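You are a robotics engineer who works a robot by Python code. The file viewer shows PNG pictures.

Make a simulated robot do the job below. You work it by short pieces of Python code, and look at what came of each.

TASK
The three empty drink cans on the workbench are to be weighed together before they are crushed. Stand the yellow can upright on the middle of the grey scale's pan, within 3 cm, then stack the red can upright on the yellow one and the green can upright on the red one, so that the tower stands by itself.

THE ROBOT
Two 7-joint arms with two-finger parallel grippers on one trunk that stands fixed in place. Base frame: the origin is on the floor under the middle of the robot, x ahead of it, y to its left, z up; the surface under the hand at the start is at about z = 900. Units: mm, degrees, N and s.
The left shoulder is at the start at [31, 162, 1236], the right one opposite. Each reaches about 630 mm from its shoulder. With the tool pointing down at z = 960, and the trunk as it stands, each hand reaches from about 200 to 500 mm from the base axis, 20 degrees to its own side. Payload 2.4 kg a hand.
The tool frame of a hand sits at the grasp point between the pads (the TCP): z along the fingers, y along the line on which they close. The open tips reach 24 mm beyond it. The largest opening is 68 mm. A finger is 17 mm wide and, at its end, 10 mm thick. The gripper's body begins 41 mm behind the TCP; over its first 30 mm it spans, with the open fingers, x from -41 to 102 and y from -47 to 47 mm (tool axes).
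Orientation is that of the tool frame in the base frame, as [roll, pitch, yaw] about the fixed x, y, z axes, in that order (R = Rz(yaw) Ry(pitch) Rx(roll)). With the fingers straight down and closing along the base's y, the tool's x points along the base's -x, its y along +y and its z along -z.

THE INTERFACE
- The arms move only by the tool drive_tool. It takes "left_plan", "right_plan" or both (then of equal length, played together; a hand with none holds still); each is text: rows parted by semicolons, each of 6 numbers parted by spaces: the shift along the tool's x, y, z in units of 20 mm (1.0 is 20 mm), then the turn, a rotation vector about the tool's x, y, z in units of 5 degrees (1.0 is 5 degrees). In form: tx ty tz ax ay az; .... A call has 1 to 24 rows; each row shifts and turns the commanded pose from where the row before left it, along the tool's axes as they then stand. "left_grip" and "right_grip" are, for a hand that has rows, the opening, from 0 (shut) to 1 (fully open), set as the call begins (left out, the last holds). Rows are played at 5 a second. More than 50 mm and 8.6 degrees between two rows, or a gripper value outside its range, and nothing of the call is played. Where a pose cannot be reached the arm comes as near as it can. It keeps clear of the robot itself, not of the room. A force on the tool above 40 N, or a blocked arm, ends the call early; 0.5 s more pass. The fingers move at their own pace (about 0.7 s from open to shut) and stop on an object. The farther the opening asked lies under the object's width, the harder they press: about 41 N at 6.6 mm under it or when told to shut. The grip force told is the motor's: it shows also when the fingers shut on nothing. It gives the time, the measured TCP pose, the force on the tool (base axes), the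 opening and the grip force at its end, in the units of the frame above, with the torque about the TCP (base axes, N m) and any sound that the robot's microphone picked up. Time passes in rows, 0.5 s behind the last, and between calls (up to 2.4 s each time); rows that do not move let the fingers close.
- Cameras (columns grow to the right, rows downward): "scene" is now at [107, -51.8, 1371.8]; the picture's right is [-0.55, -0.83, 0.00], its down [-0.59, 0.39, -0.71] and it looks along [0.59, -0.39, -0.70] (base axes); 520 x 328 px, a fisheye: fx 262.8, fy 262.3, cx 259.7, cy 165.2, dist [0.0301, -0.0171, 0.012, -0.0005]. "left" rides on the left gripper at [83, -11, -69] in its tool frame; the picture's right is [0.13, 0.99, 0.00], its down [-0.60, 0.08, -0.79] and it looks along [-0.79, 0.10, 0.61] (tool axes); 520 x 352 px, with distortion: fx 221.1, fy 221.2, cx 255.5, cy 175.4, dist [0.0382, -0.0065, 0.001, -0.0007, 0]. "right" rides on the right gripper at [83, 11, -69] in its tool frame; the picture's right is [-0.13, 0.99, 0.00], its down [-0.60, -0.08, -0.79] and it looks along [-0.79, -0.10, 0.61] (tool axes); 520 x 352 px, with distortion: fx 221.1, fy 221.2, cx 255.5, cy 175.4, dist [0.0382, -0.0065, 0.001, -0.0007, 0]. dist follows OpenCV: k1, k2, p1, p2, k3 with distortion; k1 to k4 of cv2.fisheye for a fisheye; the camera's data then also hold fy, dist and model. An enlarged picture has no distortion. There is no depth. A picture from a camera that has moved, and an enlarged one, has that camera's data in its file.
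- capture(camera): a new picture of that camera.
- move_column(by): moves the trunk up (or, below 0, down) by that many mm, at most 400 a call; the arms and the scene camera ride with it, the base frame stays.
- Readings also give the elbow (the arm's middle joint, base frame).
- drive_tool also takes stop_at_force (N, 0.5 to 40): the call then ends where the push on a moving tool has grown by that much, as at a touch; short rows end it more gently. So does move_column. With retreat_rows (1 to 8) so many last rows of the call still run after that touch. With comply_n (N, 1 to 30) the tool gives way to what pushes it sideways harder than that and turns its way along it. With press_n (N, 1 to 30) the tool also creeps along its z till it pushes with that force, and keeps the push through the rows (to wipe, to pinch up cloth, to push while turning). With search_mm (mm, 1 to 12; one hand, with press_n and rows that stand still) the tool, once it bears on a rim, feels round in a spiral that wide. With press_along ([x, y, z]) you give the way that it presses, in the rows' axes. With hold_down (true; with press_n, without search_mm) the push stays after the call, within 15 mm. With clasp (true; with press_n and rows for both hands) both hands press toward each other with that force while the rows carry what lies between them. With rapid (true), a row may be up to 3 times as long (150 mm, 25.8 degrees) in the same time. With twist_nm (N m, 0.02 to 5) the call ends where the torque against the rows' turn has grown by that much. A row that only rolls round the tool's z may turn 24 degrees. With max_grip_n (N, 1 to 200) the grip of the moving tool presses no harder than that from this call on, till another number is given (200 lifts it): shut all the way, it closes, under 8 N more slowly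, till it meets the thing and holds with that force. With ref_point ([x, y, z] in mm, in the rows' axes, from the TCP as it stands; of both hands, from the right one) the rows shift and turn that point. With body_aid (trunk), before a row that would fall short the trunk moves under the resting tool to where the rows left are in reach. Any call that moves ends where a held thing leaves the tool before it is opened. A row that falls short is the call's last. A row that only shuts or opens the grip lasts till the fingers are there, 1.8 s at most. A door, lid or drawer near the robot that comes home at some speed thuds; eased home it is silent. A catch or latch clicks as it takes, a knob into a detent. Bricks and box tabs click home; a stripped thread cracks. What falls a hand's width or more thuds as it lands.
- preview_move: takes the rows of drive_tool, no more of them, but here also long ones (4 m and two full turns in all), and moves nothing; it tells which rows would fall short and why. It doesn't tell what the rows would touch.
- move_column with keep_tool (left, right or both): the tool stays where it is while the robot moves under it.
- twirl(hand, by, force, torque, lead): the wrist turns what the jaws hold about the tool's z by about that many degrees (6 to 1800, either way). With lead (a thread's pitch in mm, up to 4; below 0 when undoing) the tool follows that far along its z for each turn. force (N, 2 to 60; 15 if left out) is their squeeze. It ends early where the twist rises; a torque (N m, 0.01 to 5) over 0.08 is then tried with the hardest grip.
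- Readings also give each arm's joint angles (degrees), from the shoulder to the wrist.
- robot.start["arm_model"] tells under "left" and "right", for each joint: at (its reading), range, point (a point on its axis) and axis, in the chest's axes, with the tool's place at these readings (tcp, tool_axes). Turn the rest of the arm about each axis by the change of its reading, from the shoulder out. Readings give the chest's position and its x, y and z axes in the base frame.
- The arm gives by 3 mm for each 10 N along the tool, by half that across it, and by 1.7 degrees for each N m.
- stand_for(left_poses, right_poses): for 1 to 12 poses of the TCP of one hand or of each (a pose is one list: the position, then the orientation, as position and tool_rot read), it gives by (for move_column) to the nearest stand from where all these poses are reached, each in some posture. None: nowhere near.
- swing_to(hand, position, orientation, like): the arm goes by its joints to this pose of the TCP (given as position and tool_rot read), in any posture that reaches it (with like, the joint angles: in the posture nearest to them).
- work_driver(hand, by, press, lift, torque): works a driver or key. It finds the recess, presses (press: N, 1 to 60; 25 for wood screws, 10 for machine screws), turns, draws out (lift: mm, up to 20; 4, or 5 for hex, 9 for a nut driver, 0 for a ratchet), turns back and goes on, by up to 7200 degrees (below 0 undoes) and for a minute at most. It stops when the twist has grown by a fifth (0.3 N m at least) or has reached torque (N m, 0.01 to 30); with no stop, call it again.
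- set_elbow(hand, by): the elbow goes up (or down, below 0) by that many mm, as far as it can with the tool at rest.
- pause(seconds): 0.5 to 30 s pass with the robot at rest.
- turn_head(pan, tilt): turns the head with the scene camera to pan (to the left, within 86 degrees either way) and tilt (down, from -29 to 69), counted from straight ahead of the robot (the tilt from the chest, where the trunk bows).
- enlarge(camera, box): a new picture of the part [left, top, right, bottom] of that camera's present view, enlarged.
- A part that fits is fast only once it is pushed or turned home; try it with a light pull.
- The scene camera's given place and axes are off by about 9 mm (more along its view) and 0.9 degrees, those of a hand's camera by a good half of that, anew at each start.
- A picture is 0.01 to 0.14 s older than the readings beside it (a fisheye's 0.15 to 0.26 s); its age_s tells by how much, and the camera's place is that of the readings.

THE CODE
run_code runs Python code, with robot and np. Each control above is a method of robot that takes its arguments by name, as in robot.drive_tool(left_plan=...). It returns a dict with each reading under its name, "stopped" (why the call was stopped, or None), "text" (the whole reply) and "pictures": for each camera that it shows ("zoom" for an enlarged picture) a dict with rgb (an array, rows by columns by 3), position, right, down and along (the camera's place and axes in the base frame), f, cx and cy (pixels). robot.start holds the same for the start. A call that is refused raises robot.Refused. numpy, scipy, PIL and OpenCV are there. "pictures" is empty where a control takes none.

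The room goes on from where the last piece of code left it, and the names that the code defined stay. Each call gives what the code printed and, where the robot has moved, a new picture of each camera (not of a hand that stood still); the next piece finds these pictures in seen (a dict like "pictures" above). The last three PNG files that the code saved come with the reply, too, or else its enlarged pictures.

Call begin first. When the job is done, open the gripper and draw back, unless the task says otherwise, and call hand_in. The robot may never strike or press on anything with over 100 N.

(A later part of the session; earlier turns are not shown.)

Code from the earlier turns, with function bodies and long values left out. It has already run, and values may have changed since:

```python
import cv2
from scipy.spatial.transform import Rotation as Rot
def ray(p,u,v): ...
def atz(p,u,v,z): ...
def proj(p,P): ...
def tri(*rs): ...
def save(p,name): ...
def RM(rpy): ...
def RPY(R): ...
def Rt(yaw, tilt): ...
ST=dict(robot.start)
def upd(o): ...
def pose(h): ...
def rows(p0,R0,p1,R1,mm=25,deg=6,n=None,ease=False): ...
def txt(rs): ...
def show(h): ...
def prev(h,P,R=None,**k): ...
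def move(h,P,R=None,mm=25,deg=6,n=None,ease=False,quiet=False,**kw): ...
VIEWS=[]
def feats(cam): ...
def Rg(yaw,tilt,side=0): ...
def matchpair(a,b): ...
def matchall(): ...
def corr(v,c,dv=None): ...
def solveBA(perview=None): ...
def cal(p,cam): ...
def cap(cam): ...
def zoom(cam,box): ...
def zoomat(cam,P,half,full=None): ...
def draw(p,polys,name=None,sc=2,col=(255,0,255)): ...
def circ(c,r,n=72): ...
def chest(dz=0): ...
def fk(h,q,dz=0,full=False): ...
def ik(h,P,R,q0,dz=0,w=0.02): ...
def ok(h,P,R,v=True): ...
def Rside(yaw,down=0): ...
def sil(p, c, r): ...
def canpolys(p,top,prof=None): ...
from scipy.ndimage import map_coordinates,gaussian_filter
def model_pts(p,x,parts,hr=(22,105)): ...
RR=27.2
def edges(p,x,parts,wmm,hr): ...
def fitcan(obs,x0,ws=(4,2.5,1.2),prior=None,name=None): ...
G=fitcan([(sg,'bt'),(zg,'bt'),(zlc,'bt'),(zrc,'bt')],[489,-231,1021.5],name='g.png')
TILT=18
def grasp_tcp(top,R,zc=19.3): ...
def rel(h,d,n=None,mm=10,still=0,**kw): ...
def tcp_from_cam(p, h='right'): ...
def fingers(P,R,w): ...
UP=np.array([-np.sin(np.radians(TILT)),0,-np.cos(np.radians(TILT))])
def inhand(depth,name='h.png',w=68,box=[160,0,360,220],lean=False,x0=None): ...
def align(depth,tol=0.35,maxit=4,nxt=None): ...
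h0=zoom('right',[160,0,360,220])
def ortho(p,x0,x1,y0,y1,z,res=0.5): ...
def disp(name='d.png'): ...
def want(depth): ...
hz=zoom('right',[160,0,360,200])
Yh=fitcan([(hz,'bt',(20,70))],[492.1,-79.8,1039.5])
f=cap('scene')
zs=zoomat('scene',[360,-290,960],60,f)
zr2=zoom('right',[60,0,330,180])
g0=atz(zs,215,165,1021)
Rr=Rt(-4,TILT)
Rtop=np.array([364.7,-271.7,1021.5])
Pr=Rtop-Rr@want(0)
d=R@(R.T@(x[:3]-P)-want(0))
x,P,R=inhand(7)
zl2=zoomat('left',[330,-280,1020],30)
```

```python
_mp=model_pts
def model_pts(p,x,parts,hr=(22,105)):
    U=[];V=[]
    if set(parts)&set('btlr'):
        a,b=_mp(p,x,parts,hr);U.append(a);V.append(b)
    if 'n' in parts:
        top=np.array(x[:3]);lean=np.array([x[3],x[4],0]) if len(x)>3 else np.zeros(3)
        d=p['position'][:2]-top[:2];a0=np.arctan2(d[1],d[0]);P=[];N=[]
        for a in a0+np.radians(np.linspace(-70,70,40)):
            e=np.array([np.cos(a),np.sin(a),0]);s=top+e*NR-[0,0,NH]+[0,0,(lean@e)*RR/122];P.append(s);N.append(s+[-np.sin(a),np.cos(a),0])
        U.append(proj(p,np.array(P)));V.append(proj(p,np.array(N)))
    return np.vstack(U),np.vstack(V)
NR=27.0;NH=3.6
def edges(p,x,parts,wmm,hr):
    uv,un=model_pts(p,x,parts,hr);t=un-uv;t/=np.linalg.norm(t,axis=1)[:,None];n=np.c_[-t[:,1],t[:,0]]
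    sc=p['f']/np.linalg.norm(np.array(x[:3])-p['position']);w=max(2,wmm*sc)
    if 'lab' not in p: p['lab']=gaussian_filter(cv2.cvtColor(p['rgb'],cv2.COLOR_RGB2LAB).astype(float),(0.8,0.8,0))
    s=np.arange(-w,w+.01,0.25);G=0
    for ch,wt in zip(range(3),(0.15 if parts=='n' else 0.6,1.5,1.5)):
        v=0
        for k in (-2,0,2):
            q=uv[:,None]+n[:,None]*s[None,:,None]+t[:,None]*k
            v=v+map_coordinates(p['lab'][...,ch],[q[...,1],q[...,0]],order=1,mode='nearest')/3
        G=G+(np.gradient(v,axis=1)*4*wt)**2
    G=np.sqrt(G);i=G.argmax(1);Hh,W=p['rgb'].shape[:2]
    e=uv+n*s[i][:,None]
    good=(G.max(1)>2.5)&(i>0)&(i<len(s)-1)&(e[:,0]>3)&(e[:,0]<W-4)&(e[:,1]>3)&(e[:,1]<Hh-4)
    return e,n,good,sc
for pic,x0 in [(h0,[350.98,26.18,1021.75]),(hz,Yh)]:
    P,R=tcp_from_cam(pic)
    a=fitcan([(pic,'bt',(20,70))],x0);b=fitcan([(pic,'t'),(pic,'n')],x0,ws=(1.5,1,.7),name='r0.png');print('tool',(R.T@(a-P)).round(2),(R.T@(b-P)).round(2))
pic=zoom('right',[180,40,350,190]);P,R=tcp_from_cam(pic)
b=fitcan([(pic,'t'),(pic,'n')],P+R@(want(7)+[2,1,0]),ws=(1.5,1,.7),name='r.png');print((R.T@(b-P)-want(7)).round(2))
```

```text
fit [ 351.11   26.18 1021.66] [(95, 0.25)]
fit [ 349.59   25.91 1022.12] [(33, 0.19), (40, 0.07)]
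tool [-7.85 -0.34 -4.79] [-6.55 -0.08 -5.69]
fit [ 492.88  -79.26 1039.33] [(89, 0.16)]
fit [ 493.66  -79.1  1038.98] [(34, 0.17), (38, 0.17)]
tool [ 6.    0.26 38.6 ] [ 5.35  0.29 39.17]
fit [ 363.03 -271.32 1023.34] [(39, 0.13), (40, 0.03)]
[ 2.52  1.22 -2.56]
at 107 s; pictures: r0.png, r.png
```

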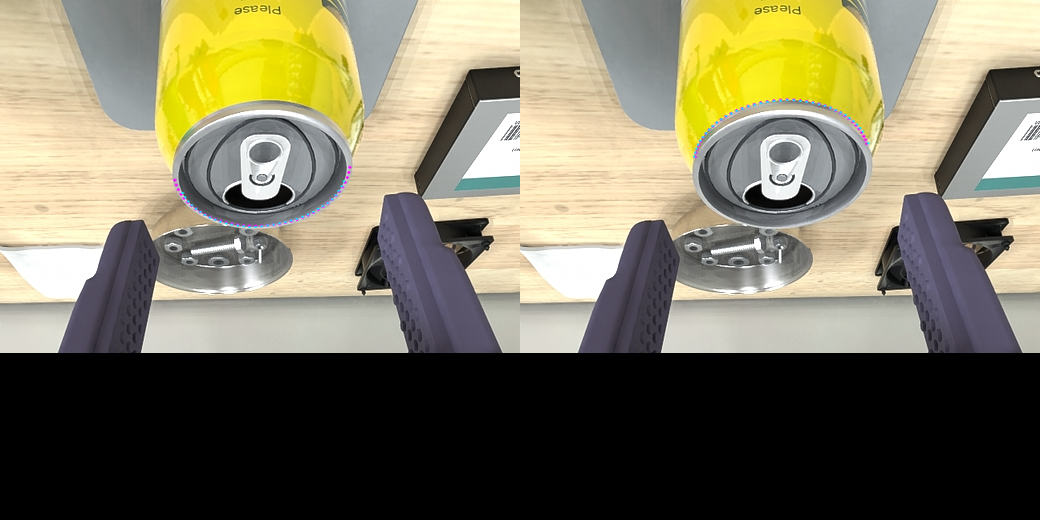

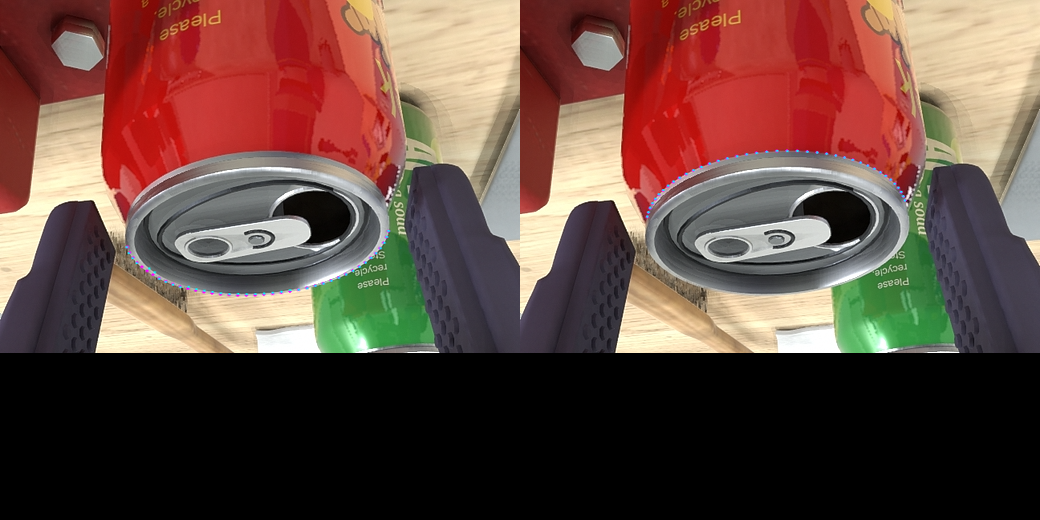

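```python
def want(depth): return np.array([0.2,-0.15,20.0])+UP*depth
def inhand(depth,name='h.png',w=68,box=None,x0=None,ws=(3,2,1.2,.7)):
    box=box or ([160,0,360,200] if depth<0 else [175,50,355,210])
    hz=zoom('right',box);P,R=tcp_from_cam(hz)
    x=P+R@(want(depth) if x0 is None else x0)
    x=fitcan([(hz,'t'),(hz,'n')],x,ws=ws)
    t=R.T@(x[:3]-P)
    print('can top in tool',t.round(2),'off',(t-want(depth)).round(2),'tcp',P.round(1))
    if name: draw(hz,canpolys(hz,x[:3]),name)
    return x,P,R
x,P,R=align(7,tol=0.3)
x,P,R=inhand(7)
```

```text
fit [ 363.05 -271.34 1023.32] [(39, 0.14), (40, 0.03)]
can top in tool [ 0.55  0.76 10.81] off [ 2.51  0.91 -2.54] tcp [ 360.2 -271.9 1033.8]
right p [358.1, -269.7, 1033.0] rot [-180.0, 18.0, 175.9] F [-0.2, 0.9, -0.8] open 68.3 0.1 q [91.9, 74.2, -100.6, 113.9, -108.4, 67.2, -131.8] elb [120.6, -388.9, 1234.3] stop None
fit [ 361.94 -271.29 1024.03] [(38, 0.13), (40, 0.03)]
can top in tool [-1.54  0.23 12.31] off [ 0.42  0.38 -1.03] tcp [ 356.7 -271.1 1035.3]
right p [357.4, -269.0, 1034.4] rot [-180.0, 18.0, 175.9] F [-0.3, -0.1, 0.5] open 68.3 0.0 q [92.0, 74.3, -100.6, 114.2, -108.4, 67.4, -131.5] elb [120.6, -388.9, 1234.3] stop None
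fit [ 362.55 -270.87 1023.76] [(38, 0.14), (40, 0.03)]
can top in tool [-2.17 -0.89 13.07] off [-0.2  -0.74 -0.27] tcp [ 356.5 -269.5 1035.5]
right p [357.2, -268.3, 1036.9] rot [-180.0, 18.0, 175.9] F [0.9, 0.3, 0.9] open 68.3 0.0 q [92.0, 74.6, -100.5, 114.4, -108.3, 67.4, -131.7] elb [117.4, -389.5, 1234.3] stop None
fit [ 363.66 -271.35 1023.84] [(38, 0.15), (40, 0.02)]
can top in tool [-2.6   0.1  13.93] off [-0.64  0.25  0.59] tcp [ 356.9 -270.9 1036.3]
fit [ 363.66 -271.35 1023.84] [(38, 0.14), (40, 0.02)]
can top in tool [-2.6   0.1  13.94] off [-0.64  0.25  0.6 ] tcp [ 356.9 -270.9 1036.3]
at 109 s; pictures: scene, right, h.png
```

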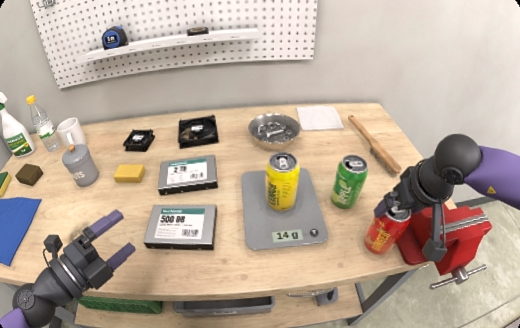

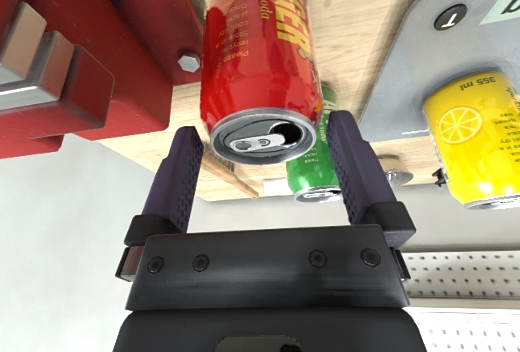

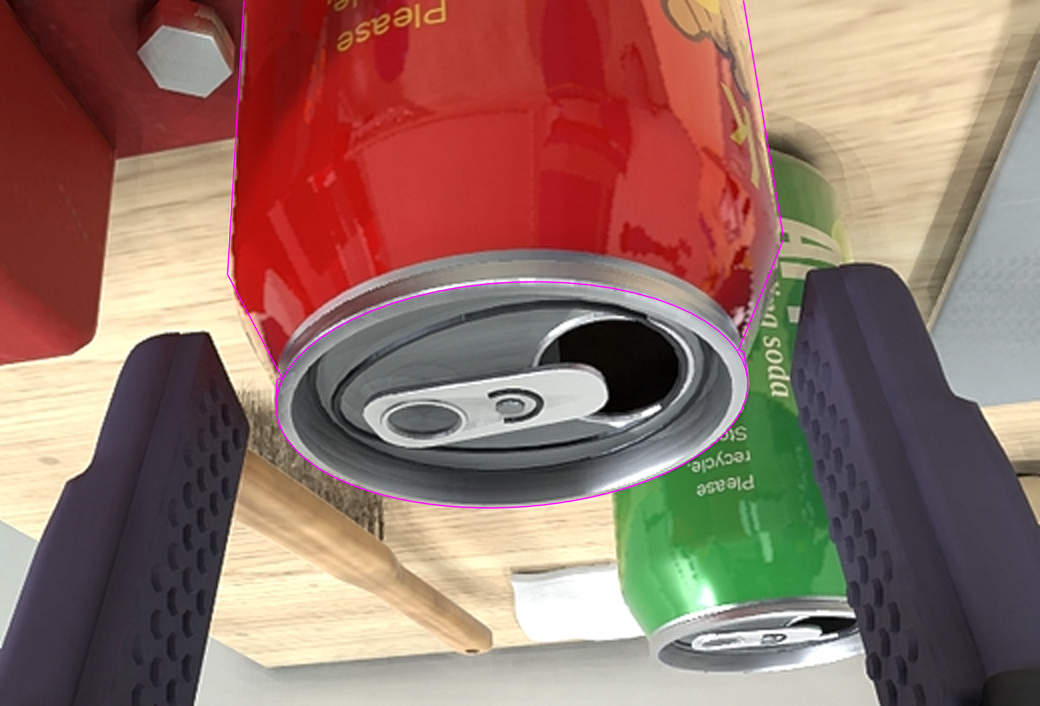

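```python
def descend(steps):
    dep=7
    for s in steps:
        rel('right',[0,0,-s],mm=1,still=2,stop_at_force=3);dep+=s
        x,P,R=inhand(dep,name=None)
        e=R.T@(x[:3]-P)-want(dep)
        if ST['stopped'] or abs(e[1])>0.9: print('HALT',e);return False
    return True
good=descend([6,6,7])
x,P,R=inhand(26)
zl2=zoomat('left',[330,-280,1020],30);save(np.rot90(draw(zl2,[])).copy(),'y.png')
```

```text
right p [357.5, -269.8, 1027.7] rot [-180.0, 18.0, 175.9] F [-0.6, 0.5, 1.0] open 68.3 0.0 q [91.0, 74.2, -100.9, 113.8, -109.2, 66.3, -131.4] elb [121.6, -383.1, 1232.2] stop None
fit [ 362.35 -270.35 1023.  ] [(40, 0.1), (39, 0.02)]
can top in tool [-4.02  0.27  7.24] off [-0.2   0.42 -0.39] tcp [ 356.3 -270.2 1028.6]
right p [357.5, -270.3, 1023.2] rot [-180.0, 18.0, 175.9] F [0.3, -0.6, -0.1] open 68.3 0.0 q [90.1, 73.9, -101.3, 113.4, -110.1, 65.2, -131.0] elb [122.7, -384.7, 1230.3] stop None
fit [ 362.15 -271.   1023.01] [(39, 0.14), (38, 0.03)]
can top in tool [-5.87  0.09  1.55] off [-0.2   0.24 -0.38] tcp [ 356.1 -270.6 1022.7]
right p [357.0, -268.4, 1015.4] rot [-180.0, 18.0, 175.9] F [-0.2, 0.7, -0.2] open 68.3 0.1 q [89.0, 73.5, -101.8, 113.0, -111.1, 64.0, -130.6] elb [123.5, -382.6, 1228.6] stop None
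fit [ 362.4  -270.39 1023.28] [(39, 0.05), (40, 0.03)]
can top in tool [-8.06  0.07 -5.5 ] off [-0.22  0.22 -0.77] tcp [ 356.4 -270.  1015.6]
fit [ 362.36 -270.4  1023.3 ] [(38, 0.03), (40, 0.03)]
can top in tool [-8.03  0.06 -5.52] off [-0.2   0.21 -0.8 ] tcp [ 356.4 -270.  1015.6]
at 115 s; pictures: scene, right, h.png, y.png
```

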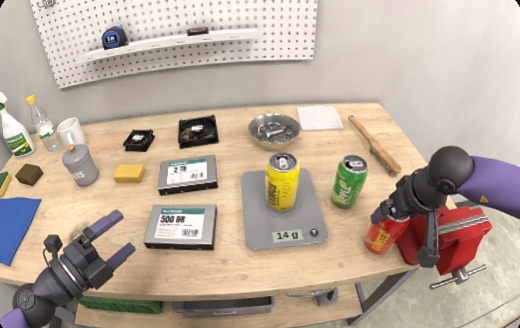

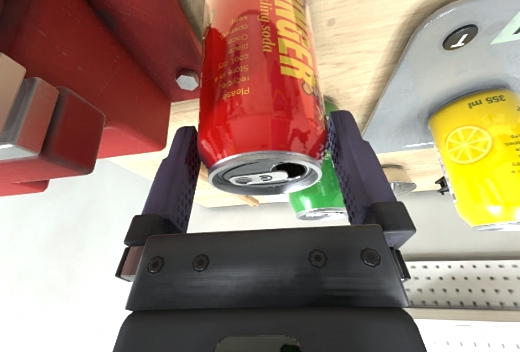

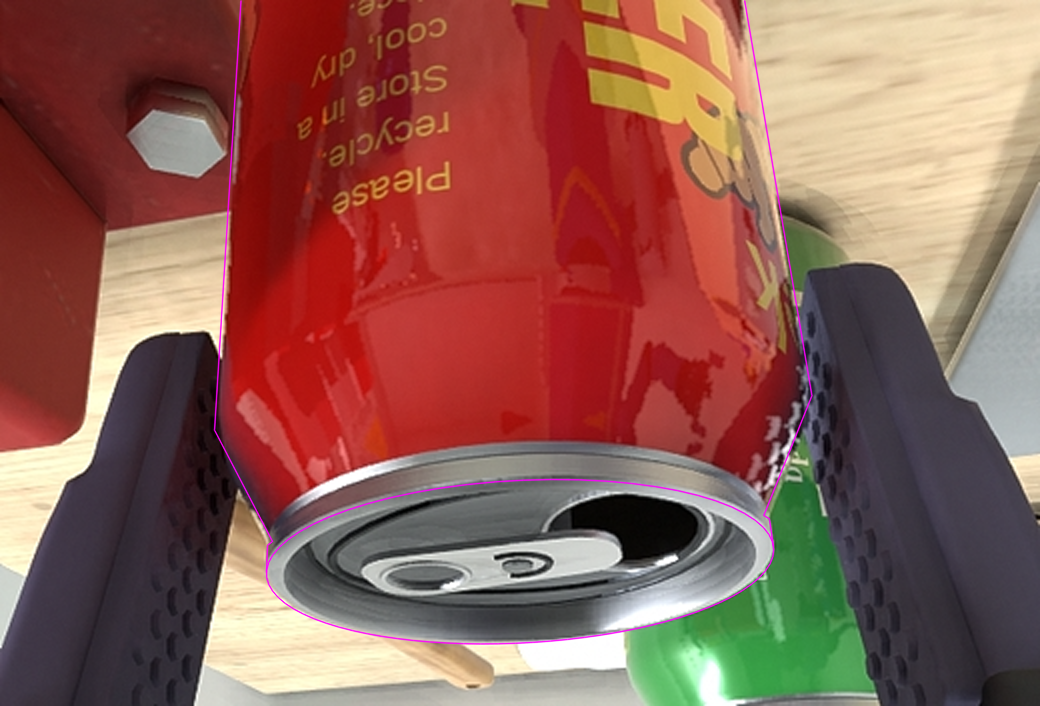

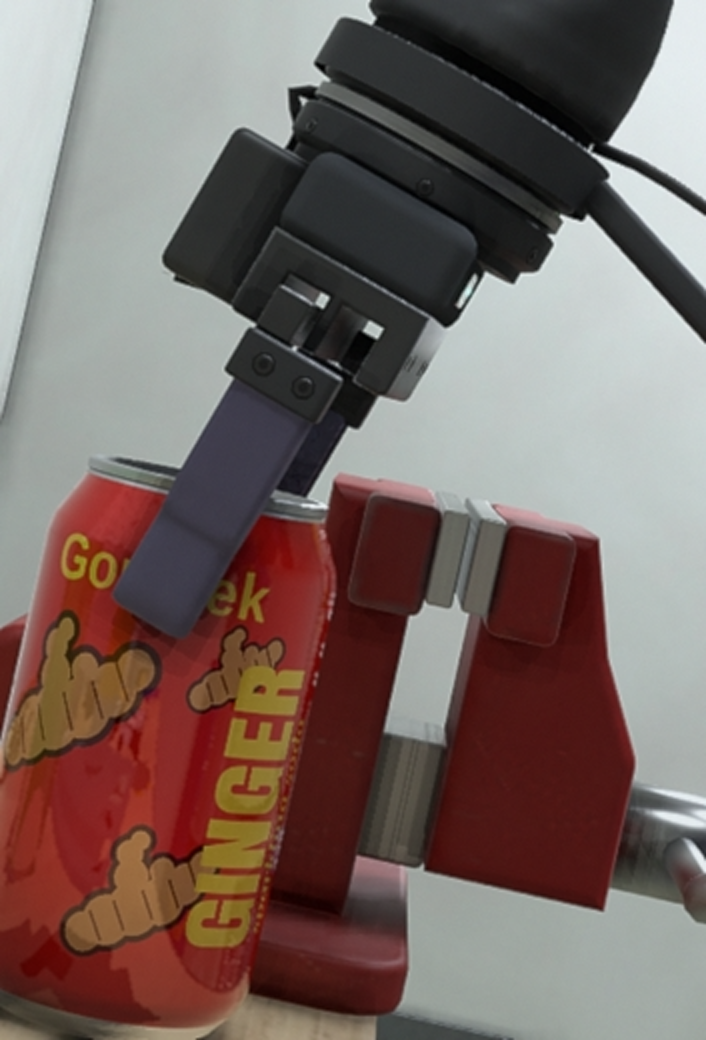

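```python
o=upd(robot.drive_tool(right_plan=txt([[0]*6]*8),right_grip=0.0,max_grip_n=4));show('right')
x,P,R=inhand(26,name=None);tr=R.T@(x[:3]-P);Rg0=R.copy();axis_tool=R.T@[0,0,1.]
rel('right',[0,0,10],mm=2,still=2)
x,P,R=inhand(26,name=None)
if ST['right_opening']>62 and np.abs(R.T@(x[:3]-P)-tr).max()<1.5:
    p,Q=pose('right')
    if ok('right',p+[0,8,160],Q): move('right',p+[0,8,160],Q,mm=10,ease=True)
x,P,R=inhand(26)
```

```text
right p [357.1, -268.3, 1015.1] rot [180.0, 18.2, 175.8] F [-0.5, -0.3, 0.8] open 65.3 5.8 q [88.8, 73.6, -101.7, 113.1, -111.5, 63.8, -130.3] elb [119.1, -383.4, 1228.1] stop None
fit [ 362.6  -270.45 1023.47] [(40, 0.04), (40, 0.03)]
can top in tool [-8.91 -0.21 -5.4 ] off [-1.07 -0.06 -0.67] tcp [ 355.9 -269.8 1015.6]
right p [357.1, -269.5, 1024.7] rot [180.0, 18.2, 175.8] F [0.1, 0.9, 0.0] open 65.3 5.8 q [90.1, 74.2, -100.7, 113.9, -110.1, 65.7, -131.0] elb [120.0, -384.7, 1229.8] stop None
fit [ 363.71 -271.71 1031.68] [(40, 0.04), (39, 0.03)]
can top in tool [-9.03 -0.2  -5.28] off [-1.2  -0.05 -0.55] tcp [ 356.8 -271.  1023.8]
right p [357.1, -261.6, 1185.4] rot [180.0, 18.2, 175.8] F [0.0, -0.2, -0.5] open 65.3 5.2 q [116.6, 70.6, -92.9, 110.5, -88.4, 92.4, -136.1] elb [126.6, -379.4, 1277.3] stop None
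  err [ 0.  -0.1  0.7] [0. 0. 0.]
fit [ 363.92 -263.54 1192.3 ] [(37, 0.13), (40, 0.04)]
can top in tool [-9.72 -0.39 -4.54] off [-1.89 -0.24  0.19] tcp [ 356.2 -262.6 1184.9]
at 122 s; pictures: scene, right, h.png
```

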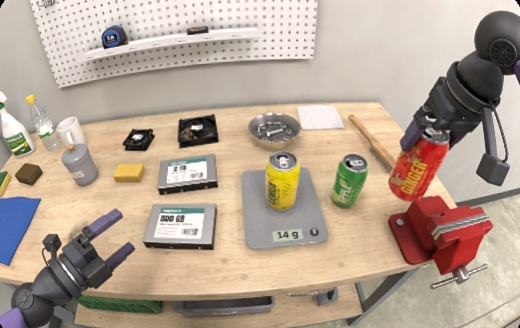

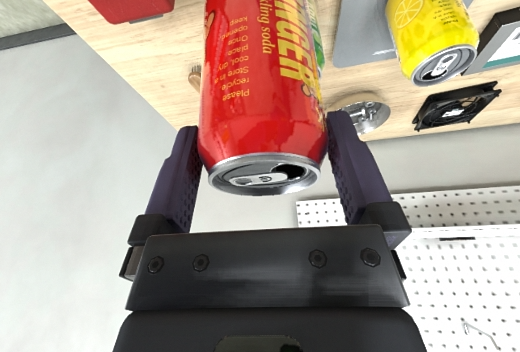

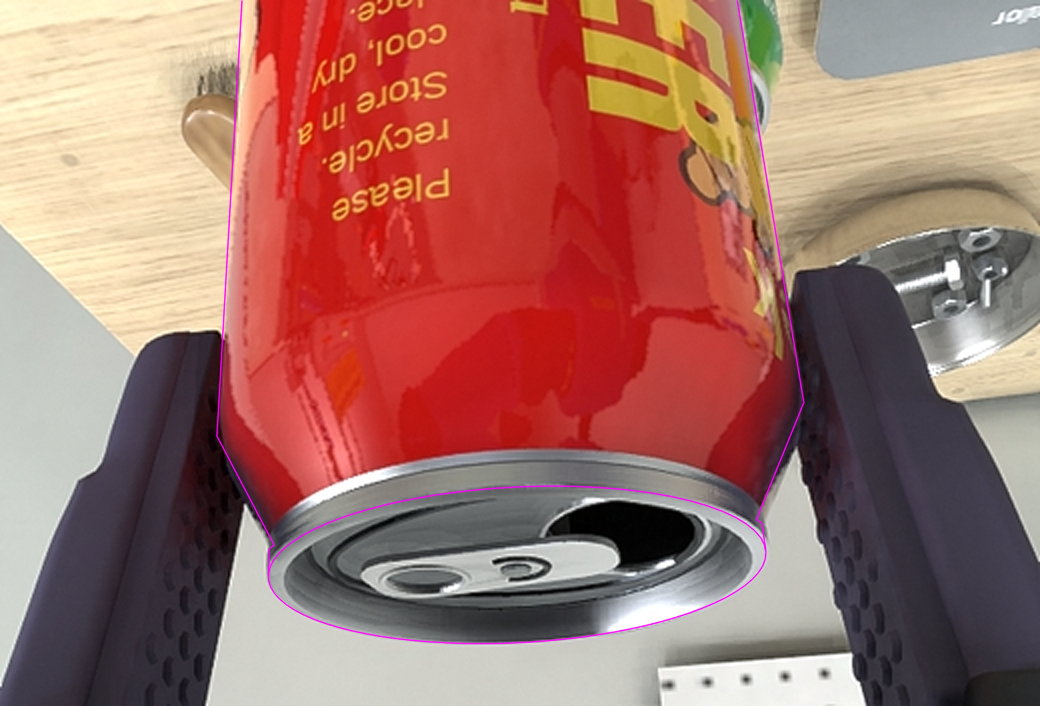

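```python
if ok('left',[440,150,1050],Rside(-36,3)): move('left',[440,150,1050],Rside(-36,3),mm=15,ease=True)
Rp=Rot.from_euler('z',12,degrees=True).as_matrix()@Rg0
YT=np.array([492.9,-79.4,1039.6])
tr=np.array([-8.5,-0.3,-5.2])
Pt=YT+[0,0,122]-Rp@tr;print(Pt)
if ok('right',Pt+[0,0,30],Rp) and ok('right',Pt-[0,0,5],Rp):
    move('right',Pt+[0,0,30],Rp,mm=10,ease=True)
    move('right',Pt+[0,0,10],Rp,mm=4)
upd(robot.pause(seconds=1))
zs=zoomat('scene',YT+[0,0,15],38);zl=zoomat('left',YT+[0,0,10],70)
save(np.rot90(draw(zl,canpolys(zl,YT)+canpolys(zl,YT+[0,0,132]))).copy(),'y.png');draw(zs,canpolys(zs,YT)+canpolys(zs,YT+[0,0,132]),'s.png');
```

```text
left p [440.1, 149.9, 1050.4] rot [92.9, 0.3, 54.3] F [-0.6, 0.0, -0.3] open 68.0 0.1 q [13.0, 41.1, -19.4, 100.8, 102.1, -16.2, -149.3] elb [89.9, 312.7, 1057.9] stop None
  err [ 0.1 -0.1  0.4] [-0.3   0.09  0.3 ]
[ 486.48252177  -79.99821385 1153.9948627 ]
right p [486.4, -78.6, 1184.2] rot [-179.8, 18.3, -172.3] F [-0.1, 0.8, -0.4] open 65.3 5.4 q [109.0, 20.2, -92.8, 64.3, -88.6, 84.5, -143.3] elb [253.2, -220.1, 1302.9] stop None
  err [-0.1  1.4  0.2] [-0.02 -0.02 -0.16]
right p [484.6, -80.3, 1164.4] rot [-179.6, 18.3, -171.7] F [0.6, 0.1, -0.2] open 65.3 5.1 q [106.8, 21.7, -93.6, 67.4, -90.0, 82.1, -142.1] elb [257.6, -229.4, 1291.9] stop None
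  err [-1.9 -0.3  0.4] [-0.21 -0.04  0.38]
at 133 s; pictures: scene, right, left, y.png, s.png
```

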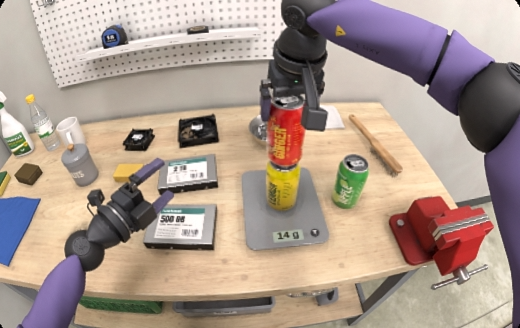

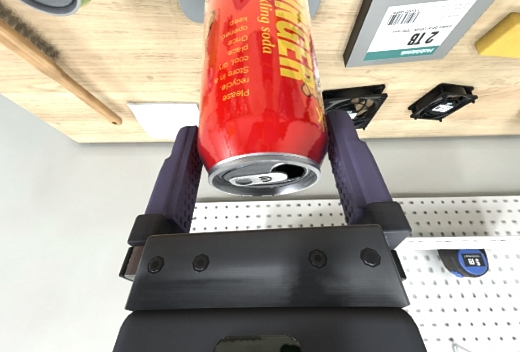

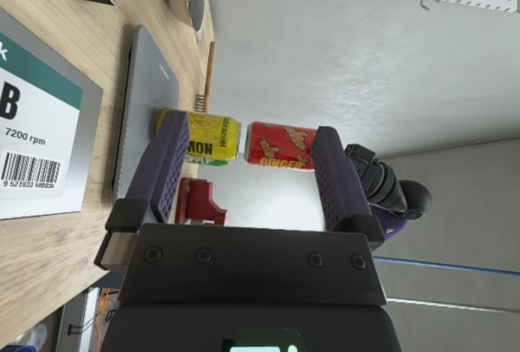

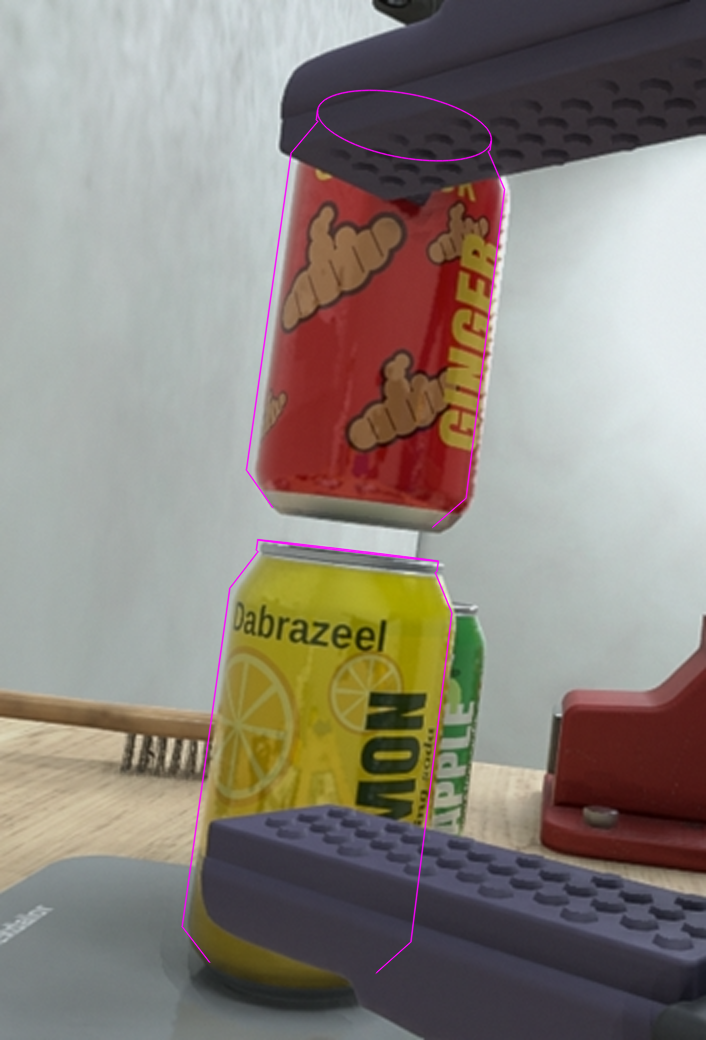

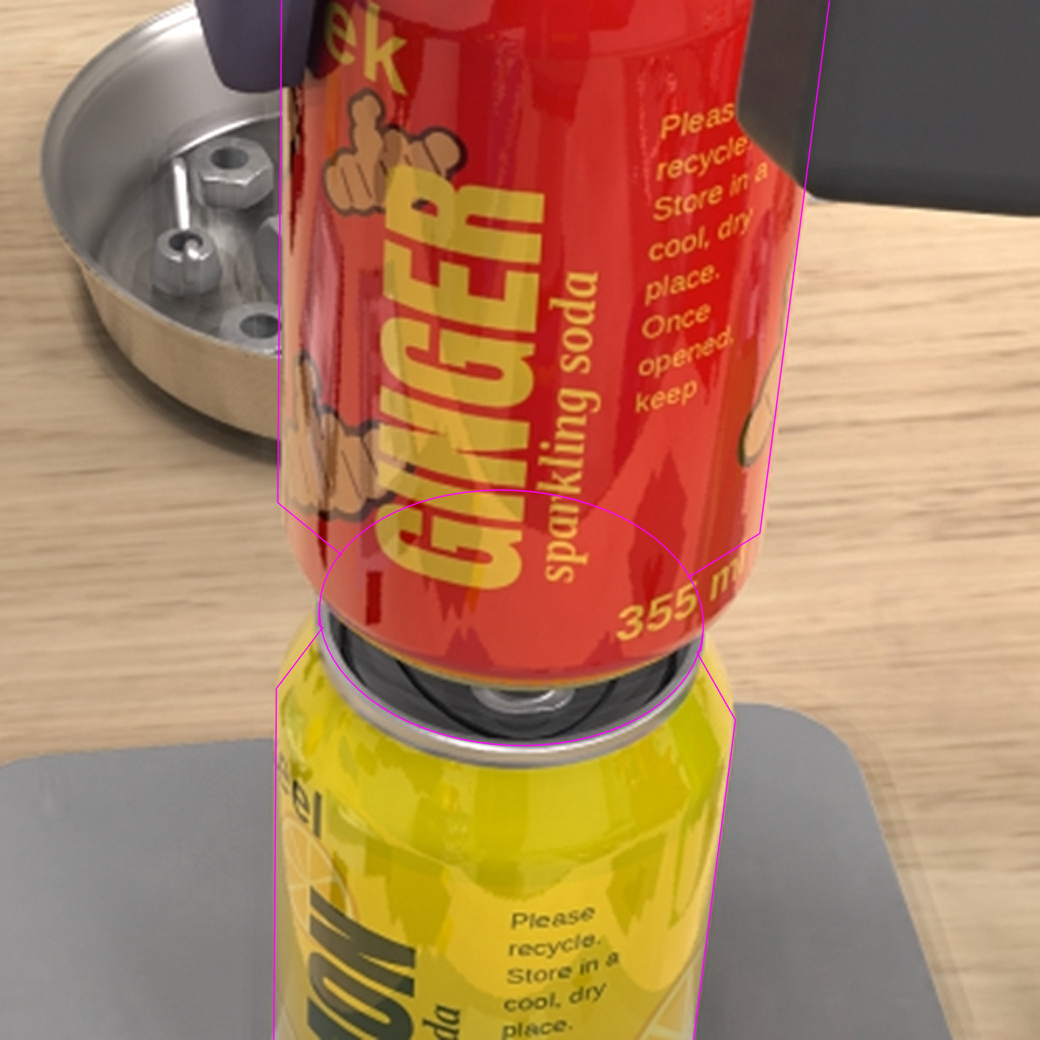

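```python
def vrect(p,c,hw=45,z0=-40,z1=50,res=0.1):
    d=np.array(c[:2])-p['position'][:2];d/=np.linalg.norm(d);r=np.array([d[1],-d[0],0])
    us=np.arange(-hw,hw,res);vs=np.arange(z1,z0,-res);U,V=np.meshgrid(us,vs)
    Pw=np.array(c)+U.ravel()[:,None]*r+V.ravel()[:,None]*np.array([0,0,1.])
    uv=proj(p,Pw).reshape(*U.shape,2).astype(np.float32)
    return cv2.remap(p['rgb'],uv[...,0],uv[...,1],cv2.INTER_CUBIC),r,us,vs
def joint(cam,c,name,half=34,z0=-35,z1=45,res=0.1):
    p=zoomat(cam,np.array(c)+[0,0,(z0+z1)/2],half)
    im,r,us,vs=vrect(p,c,45,z0,z1,res);raw=im.copy()
    for u in (-33,-27,-24,0,24,27,33):
        X=int(round((u+45)/res))
        for Yy in range(0,im.shape[0],24): cv2.line(im,(X,Yy),(X,Yy+6),(255,0,255) if abs(u)!=24 else (0,255,255),1)
    for v in range(int(np.ceil(z0/10))*10,z1,10):
        Yy=int((z1-v)/res);cv2.line(im,(0,Yy),(25,Yy),(0,0,0),1);cv2.putText(im,str(v),(28,Yy+4),0,0.45,(0,0,0))
    save(im,name);print(cam,'picture right =',r.round(2));return raw,r
a,_=joint('left',YT,'y.png');b,_=joint('scene',YT,'s.png',half=34,z0=-55,z1=55)
```

```text
left picture right = [-0.98 -0.18  0.  ]
scene picture right = [-0.21 -0.98  0.  ]
at 133 s; pictures: y.png, s.png
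```

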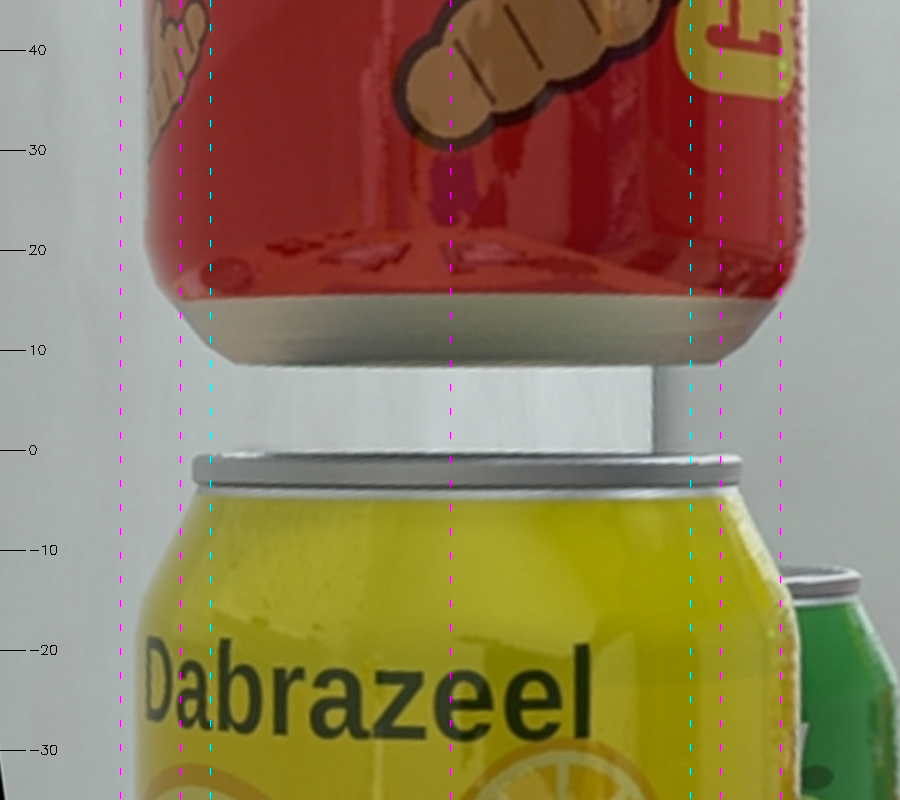

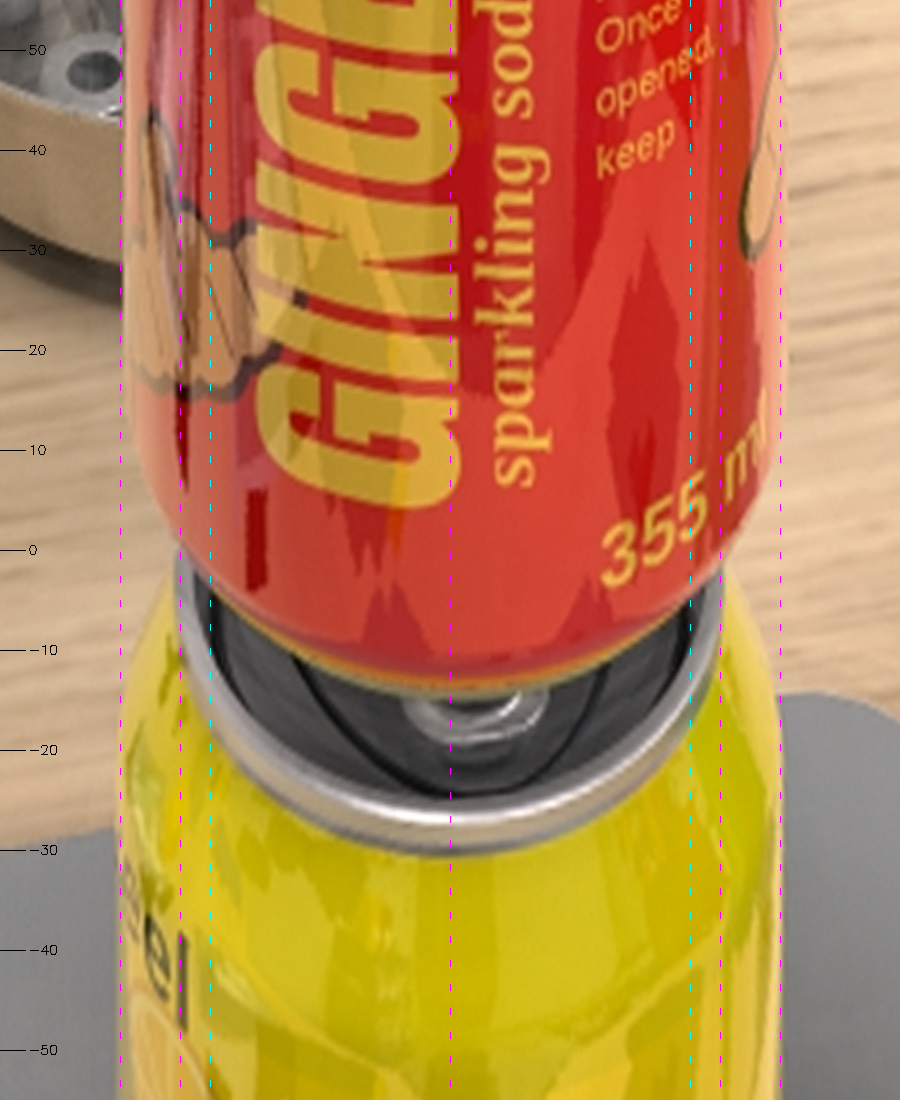

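```python
rel('right',[0.9,0.45,-6],mm=1.5,still=2)
a,_=joint('left',YT,'y.png');b,_=joint('scene',YT,'s.png',half=34,z0=-55,z1=55)
```

```text
right p [485.0, -79.4, 1158.2] rot [-179.7, 18.1, -171.8] F [-0.3, 0.8, 0.0] open 65.3 5.8 q [106.1, 21.8, -93.9, 67.6, -90.4, 81.4, -141.9] elb [255.7, -228.2, 1290.5] stop None
left picture right = [-0.98 -0.18  0.  ]
scene picture right = [-0.21 -0.98  0.  ]
at 134 s; pictures: scene, right, y.png, s.png
```

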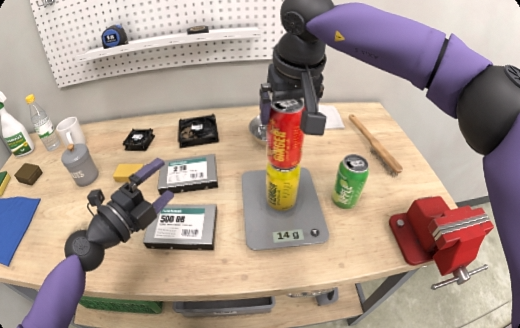

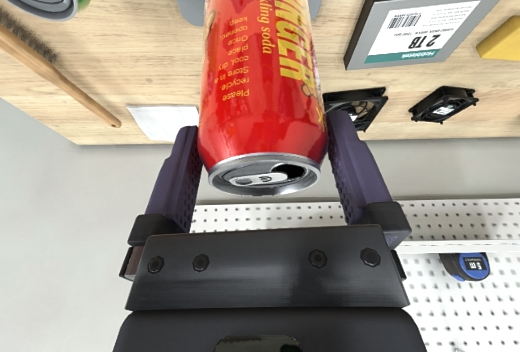

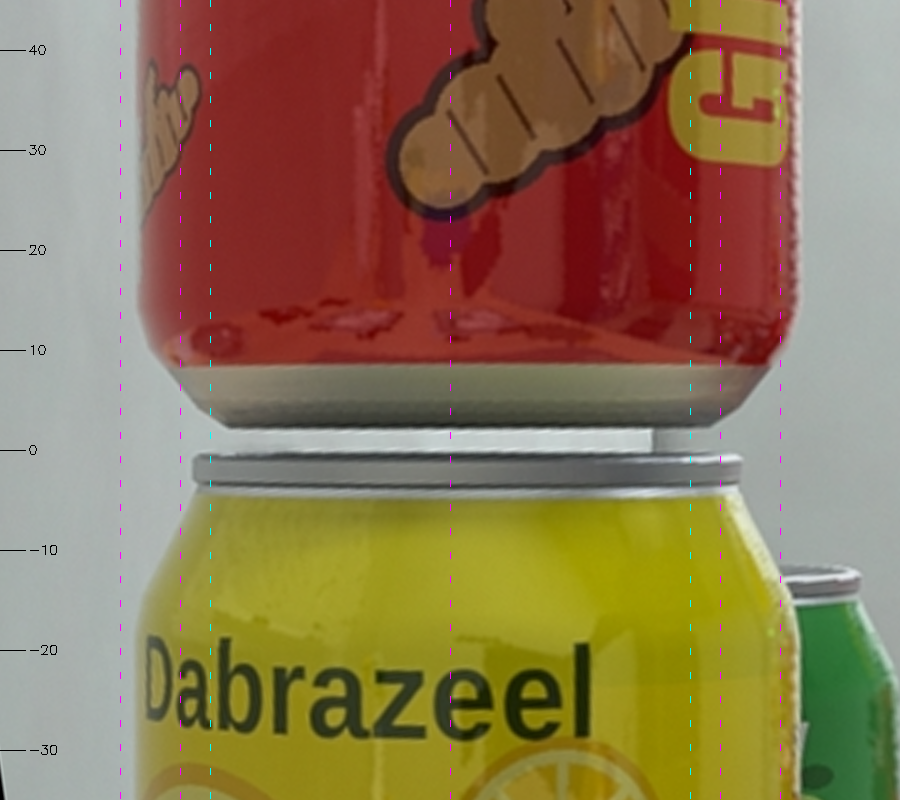

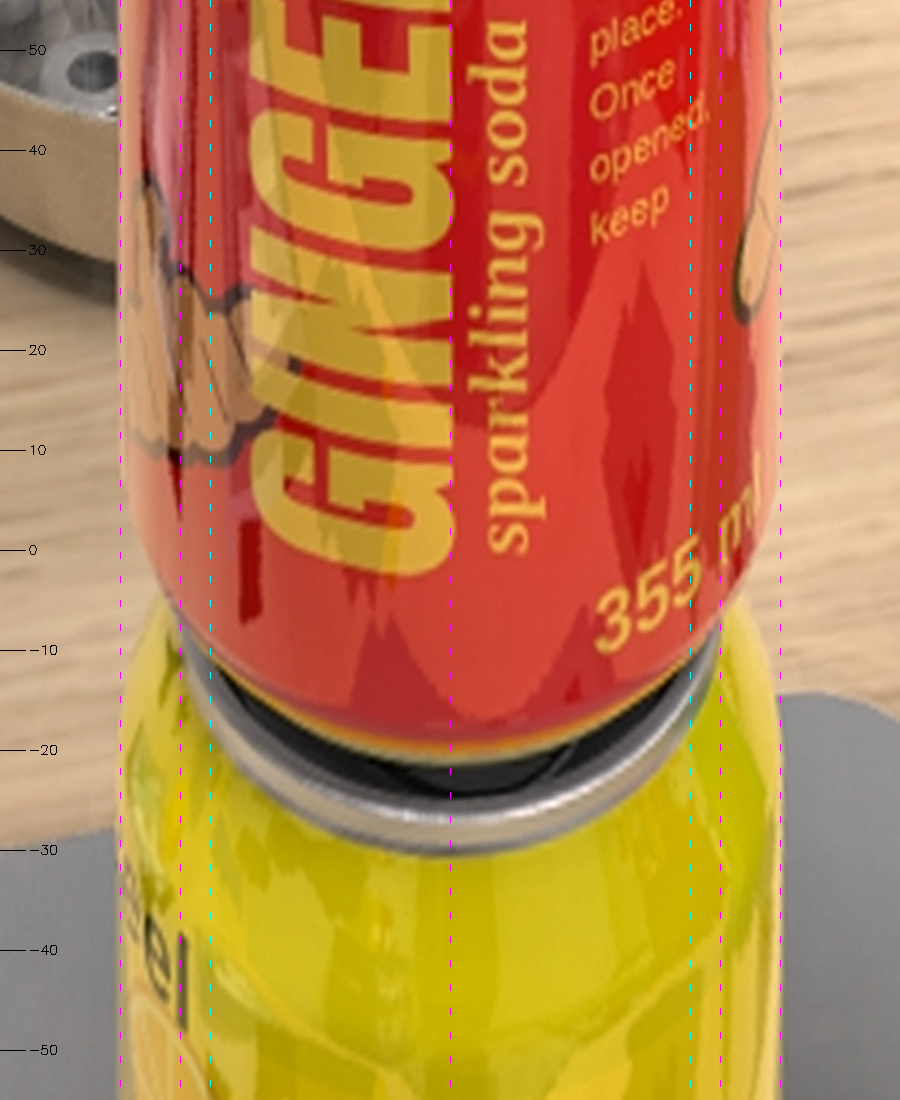

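```python
rel('right',[0,0,-6.5],mm=0.3,stop_at_force=1.5)
upd(robot.pause(seconds=1));show('right')
a,_=joint('left',YT,'y.png');b,_=joint('scene',YT,'s.png',half=34,z0=-55,z1=55);disp();
```

```text
right p [486.4, -79.5, 1154.5] rot [-179.7, 18.2, -171.9] F [0.2, 0.4, -0.4] open 65.3 6.0 q [105.7, 21.8, -94.0, 67.6, -90.7, 81.0, -141.9] elb [252.7, -226.5, 1288.1] stop stopped in row 15 (right hand): the force on the tool changed by as much as was asked; the commanded pose now lies on the row's line, as far along as the tool got
  ! stopped in row 15 (right hand): the force on the tool changed by as much as was asked; the commanded pose now lies on the row's line, as far along as the tool got
right p [486.4, -79.5, 1154.5] rot [-179.7, 18.1, -171.7] F [-0.6, 0.8, 0.7] open 65.3 5.7 q [105.7, 21.8, -94.0, 67.5, -90.6, 81.0, -141.9] elb [252.7, -226.5, 1288.1] stop None
left picture right = [-0.98 -0.18  0.  ]
scene picture right = [-0.21 -0.98  0.  ]
at 139 s; pictures: scene, right, y.png, s.png, d.png
```

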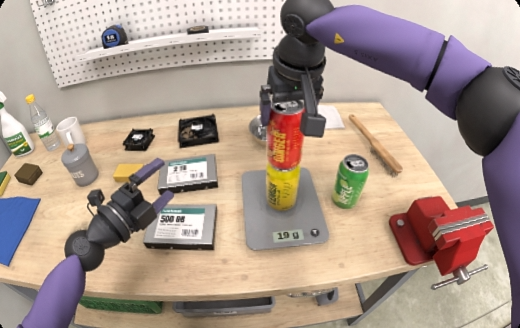

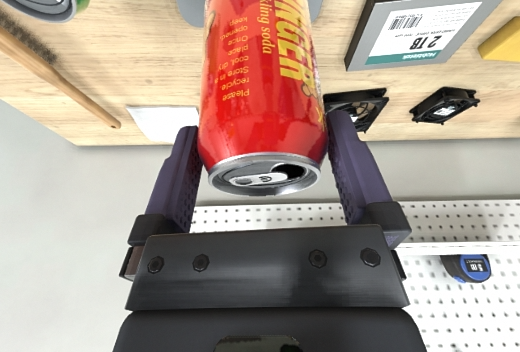

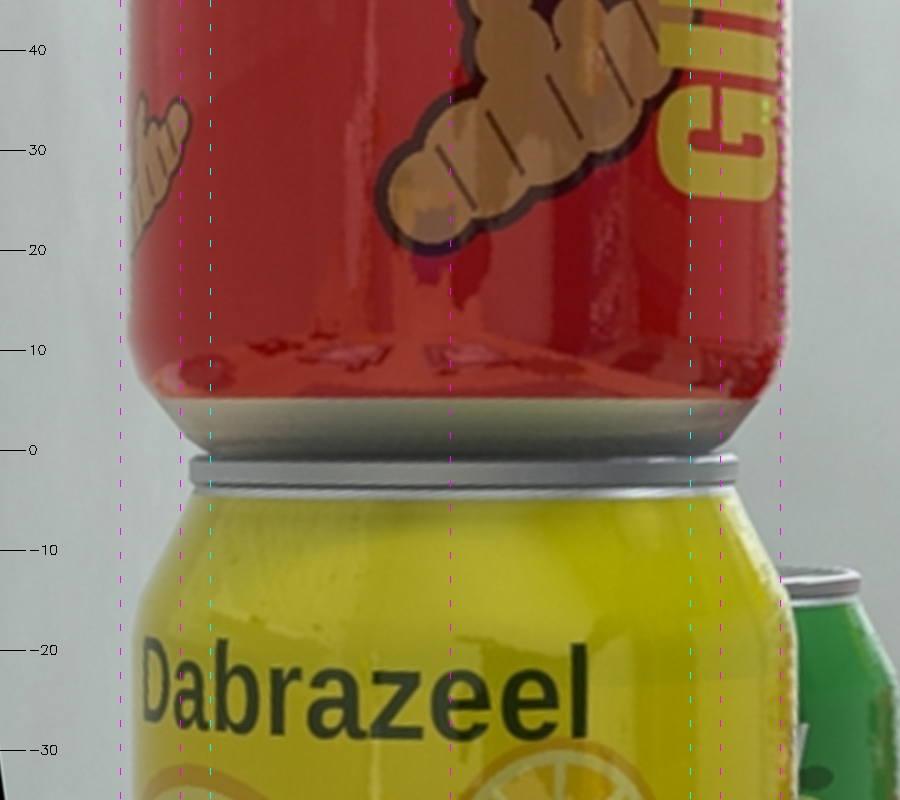

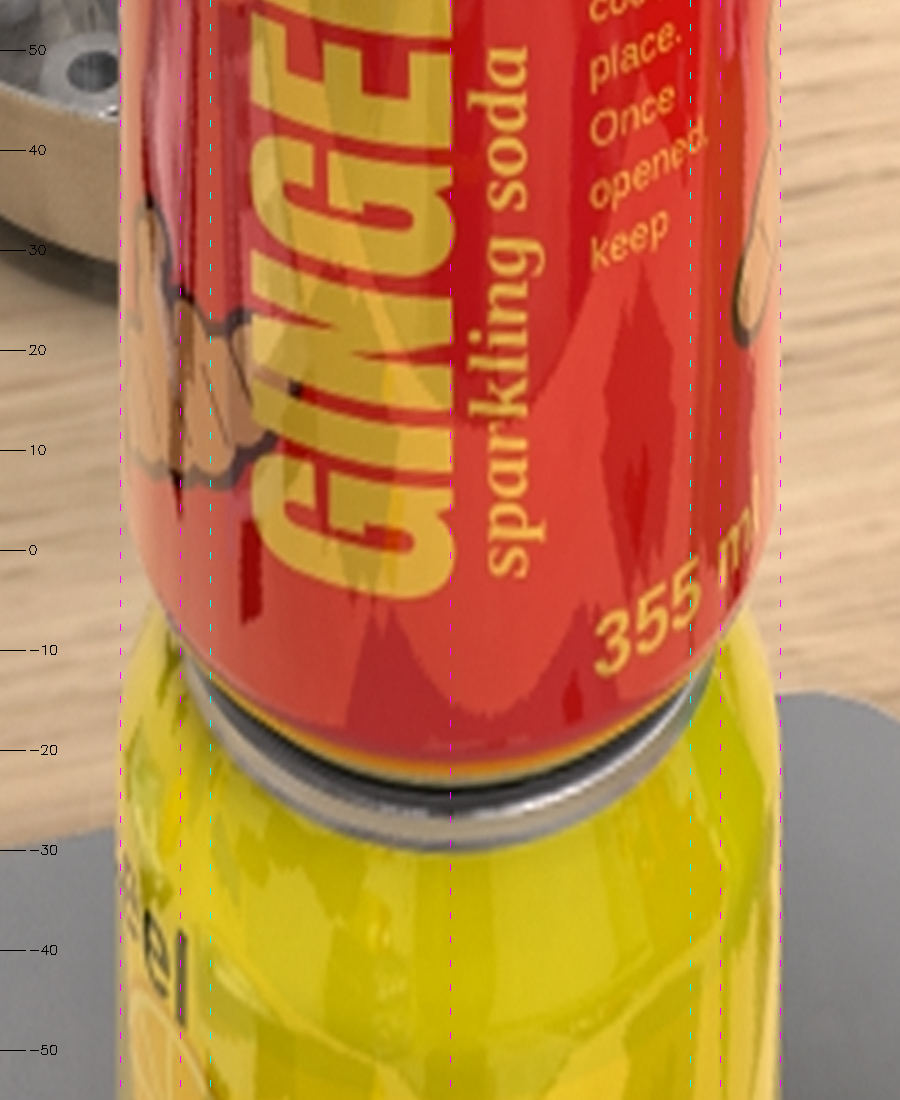

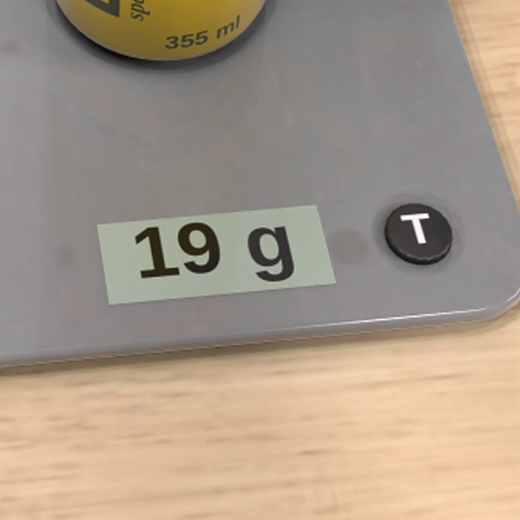

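```python
x,P,R=inhand(26,name=None)
o=upd(robot.drive_tool(right_plan=txt([[0]*6]*5),right_grip=1.0));show('right')
upd(robot.pause(seconds=1.5));
x,P,R=inhand(26);a,_=joint('left',YT,'y.png');disp();
```

```text
fit [ 493.54  -79.56 1161.83] [(38, 0.14), (40, 0.03)]
can top in tool [-9.49 -0.19 -4.72] off [-1.66 -0.04  0.  ] tcp [ 486.1  -80.5 1154.4]
right p [486.4, -80.0, 1154.3] rot [-179.5, 18.2, -171.8] F [-0.2, -0.7, -0.3] open 68.4 0.1 q [105.6, 21.8, -94.0, 67.5, -90.6, 81.0, -142.0] elb [252.7, -226.5, 1288.1] stop None
fit [ 491.58  -79.43 1161.9 ] [(35, 0.18), (40, 0.06)]
can top in tool [-7.78  0.74 -5.6 ] off [ 0.06  0.89 -0.88] tcp [ 486.1  -81.  1154.2]
left picture right = [-0.98 -0.18  0.  ]
at 142 s; pictures: scene, h.png, y.png, d.png
```

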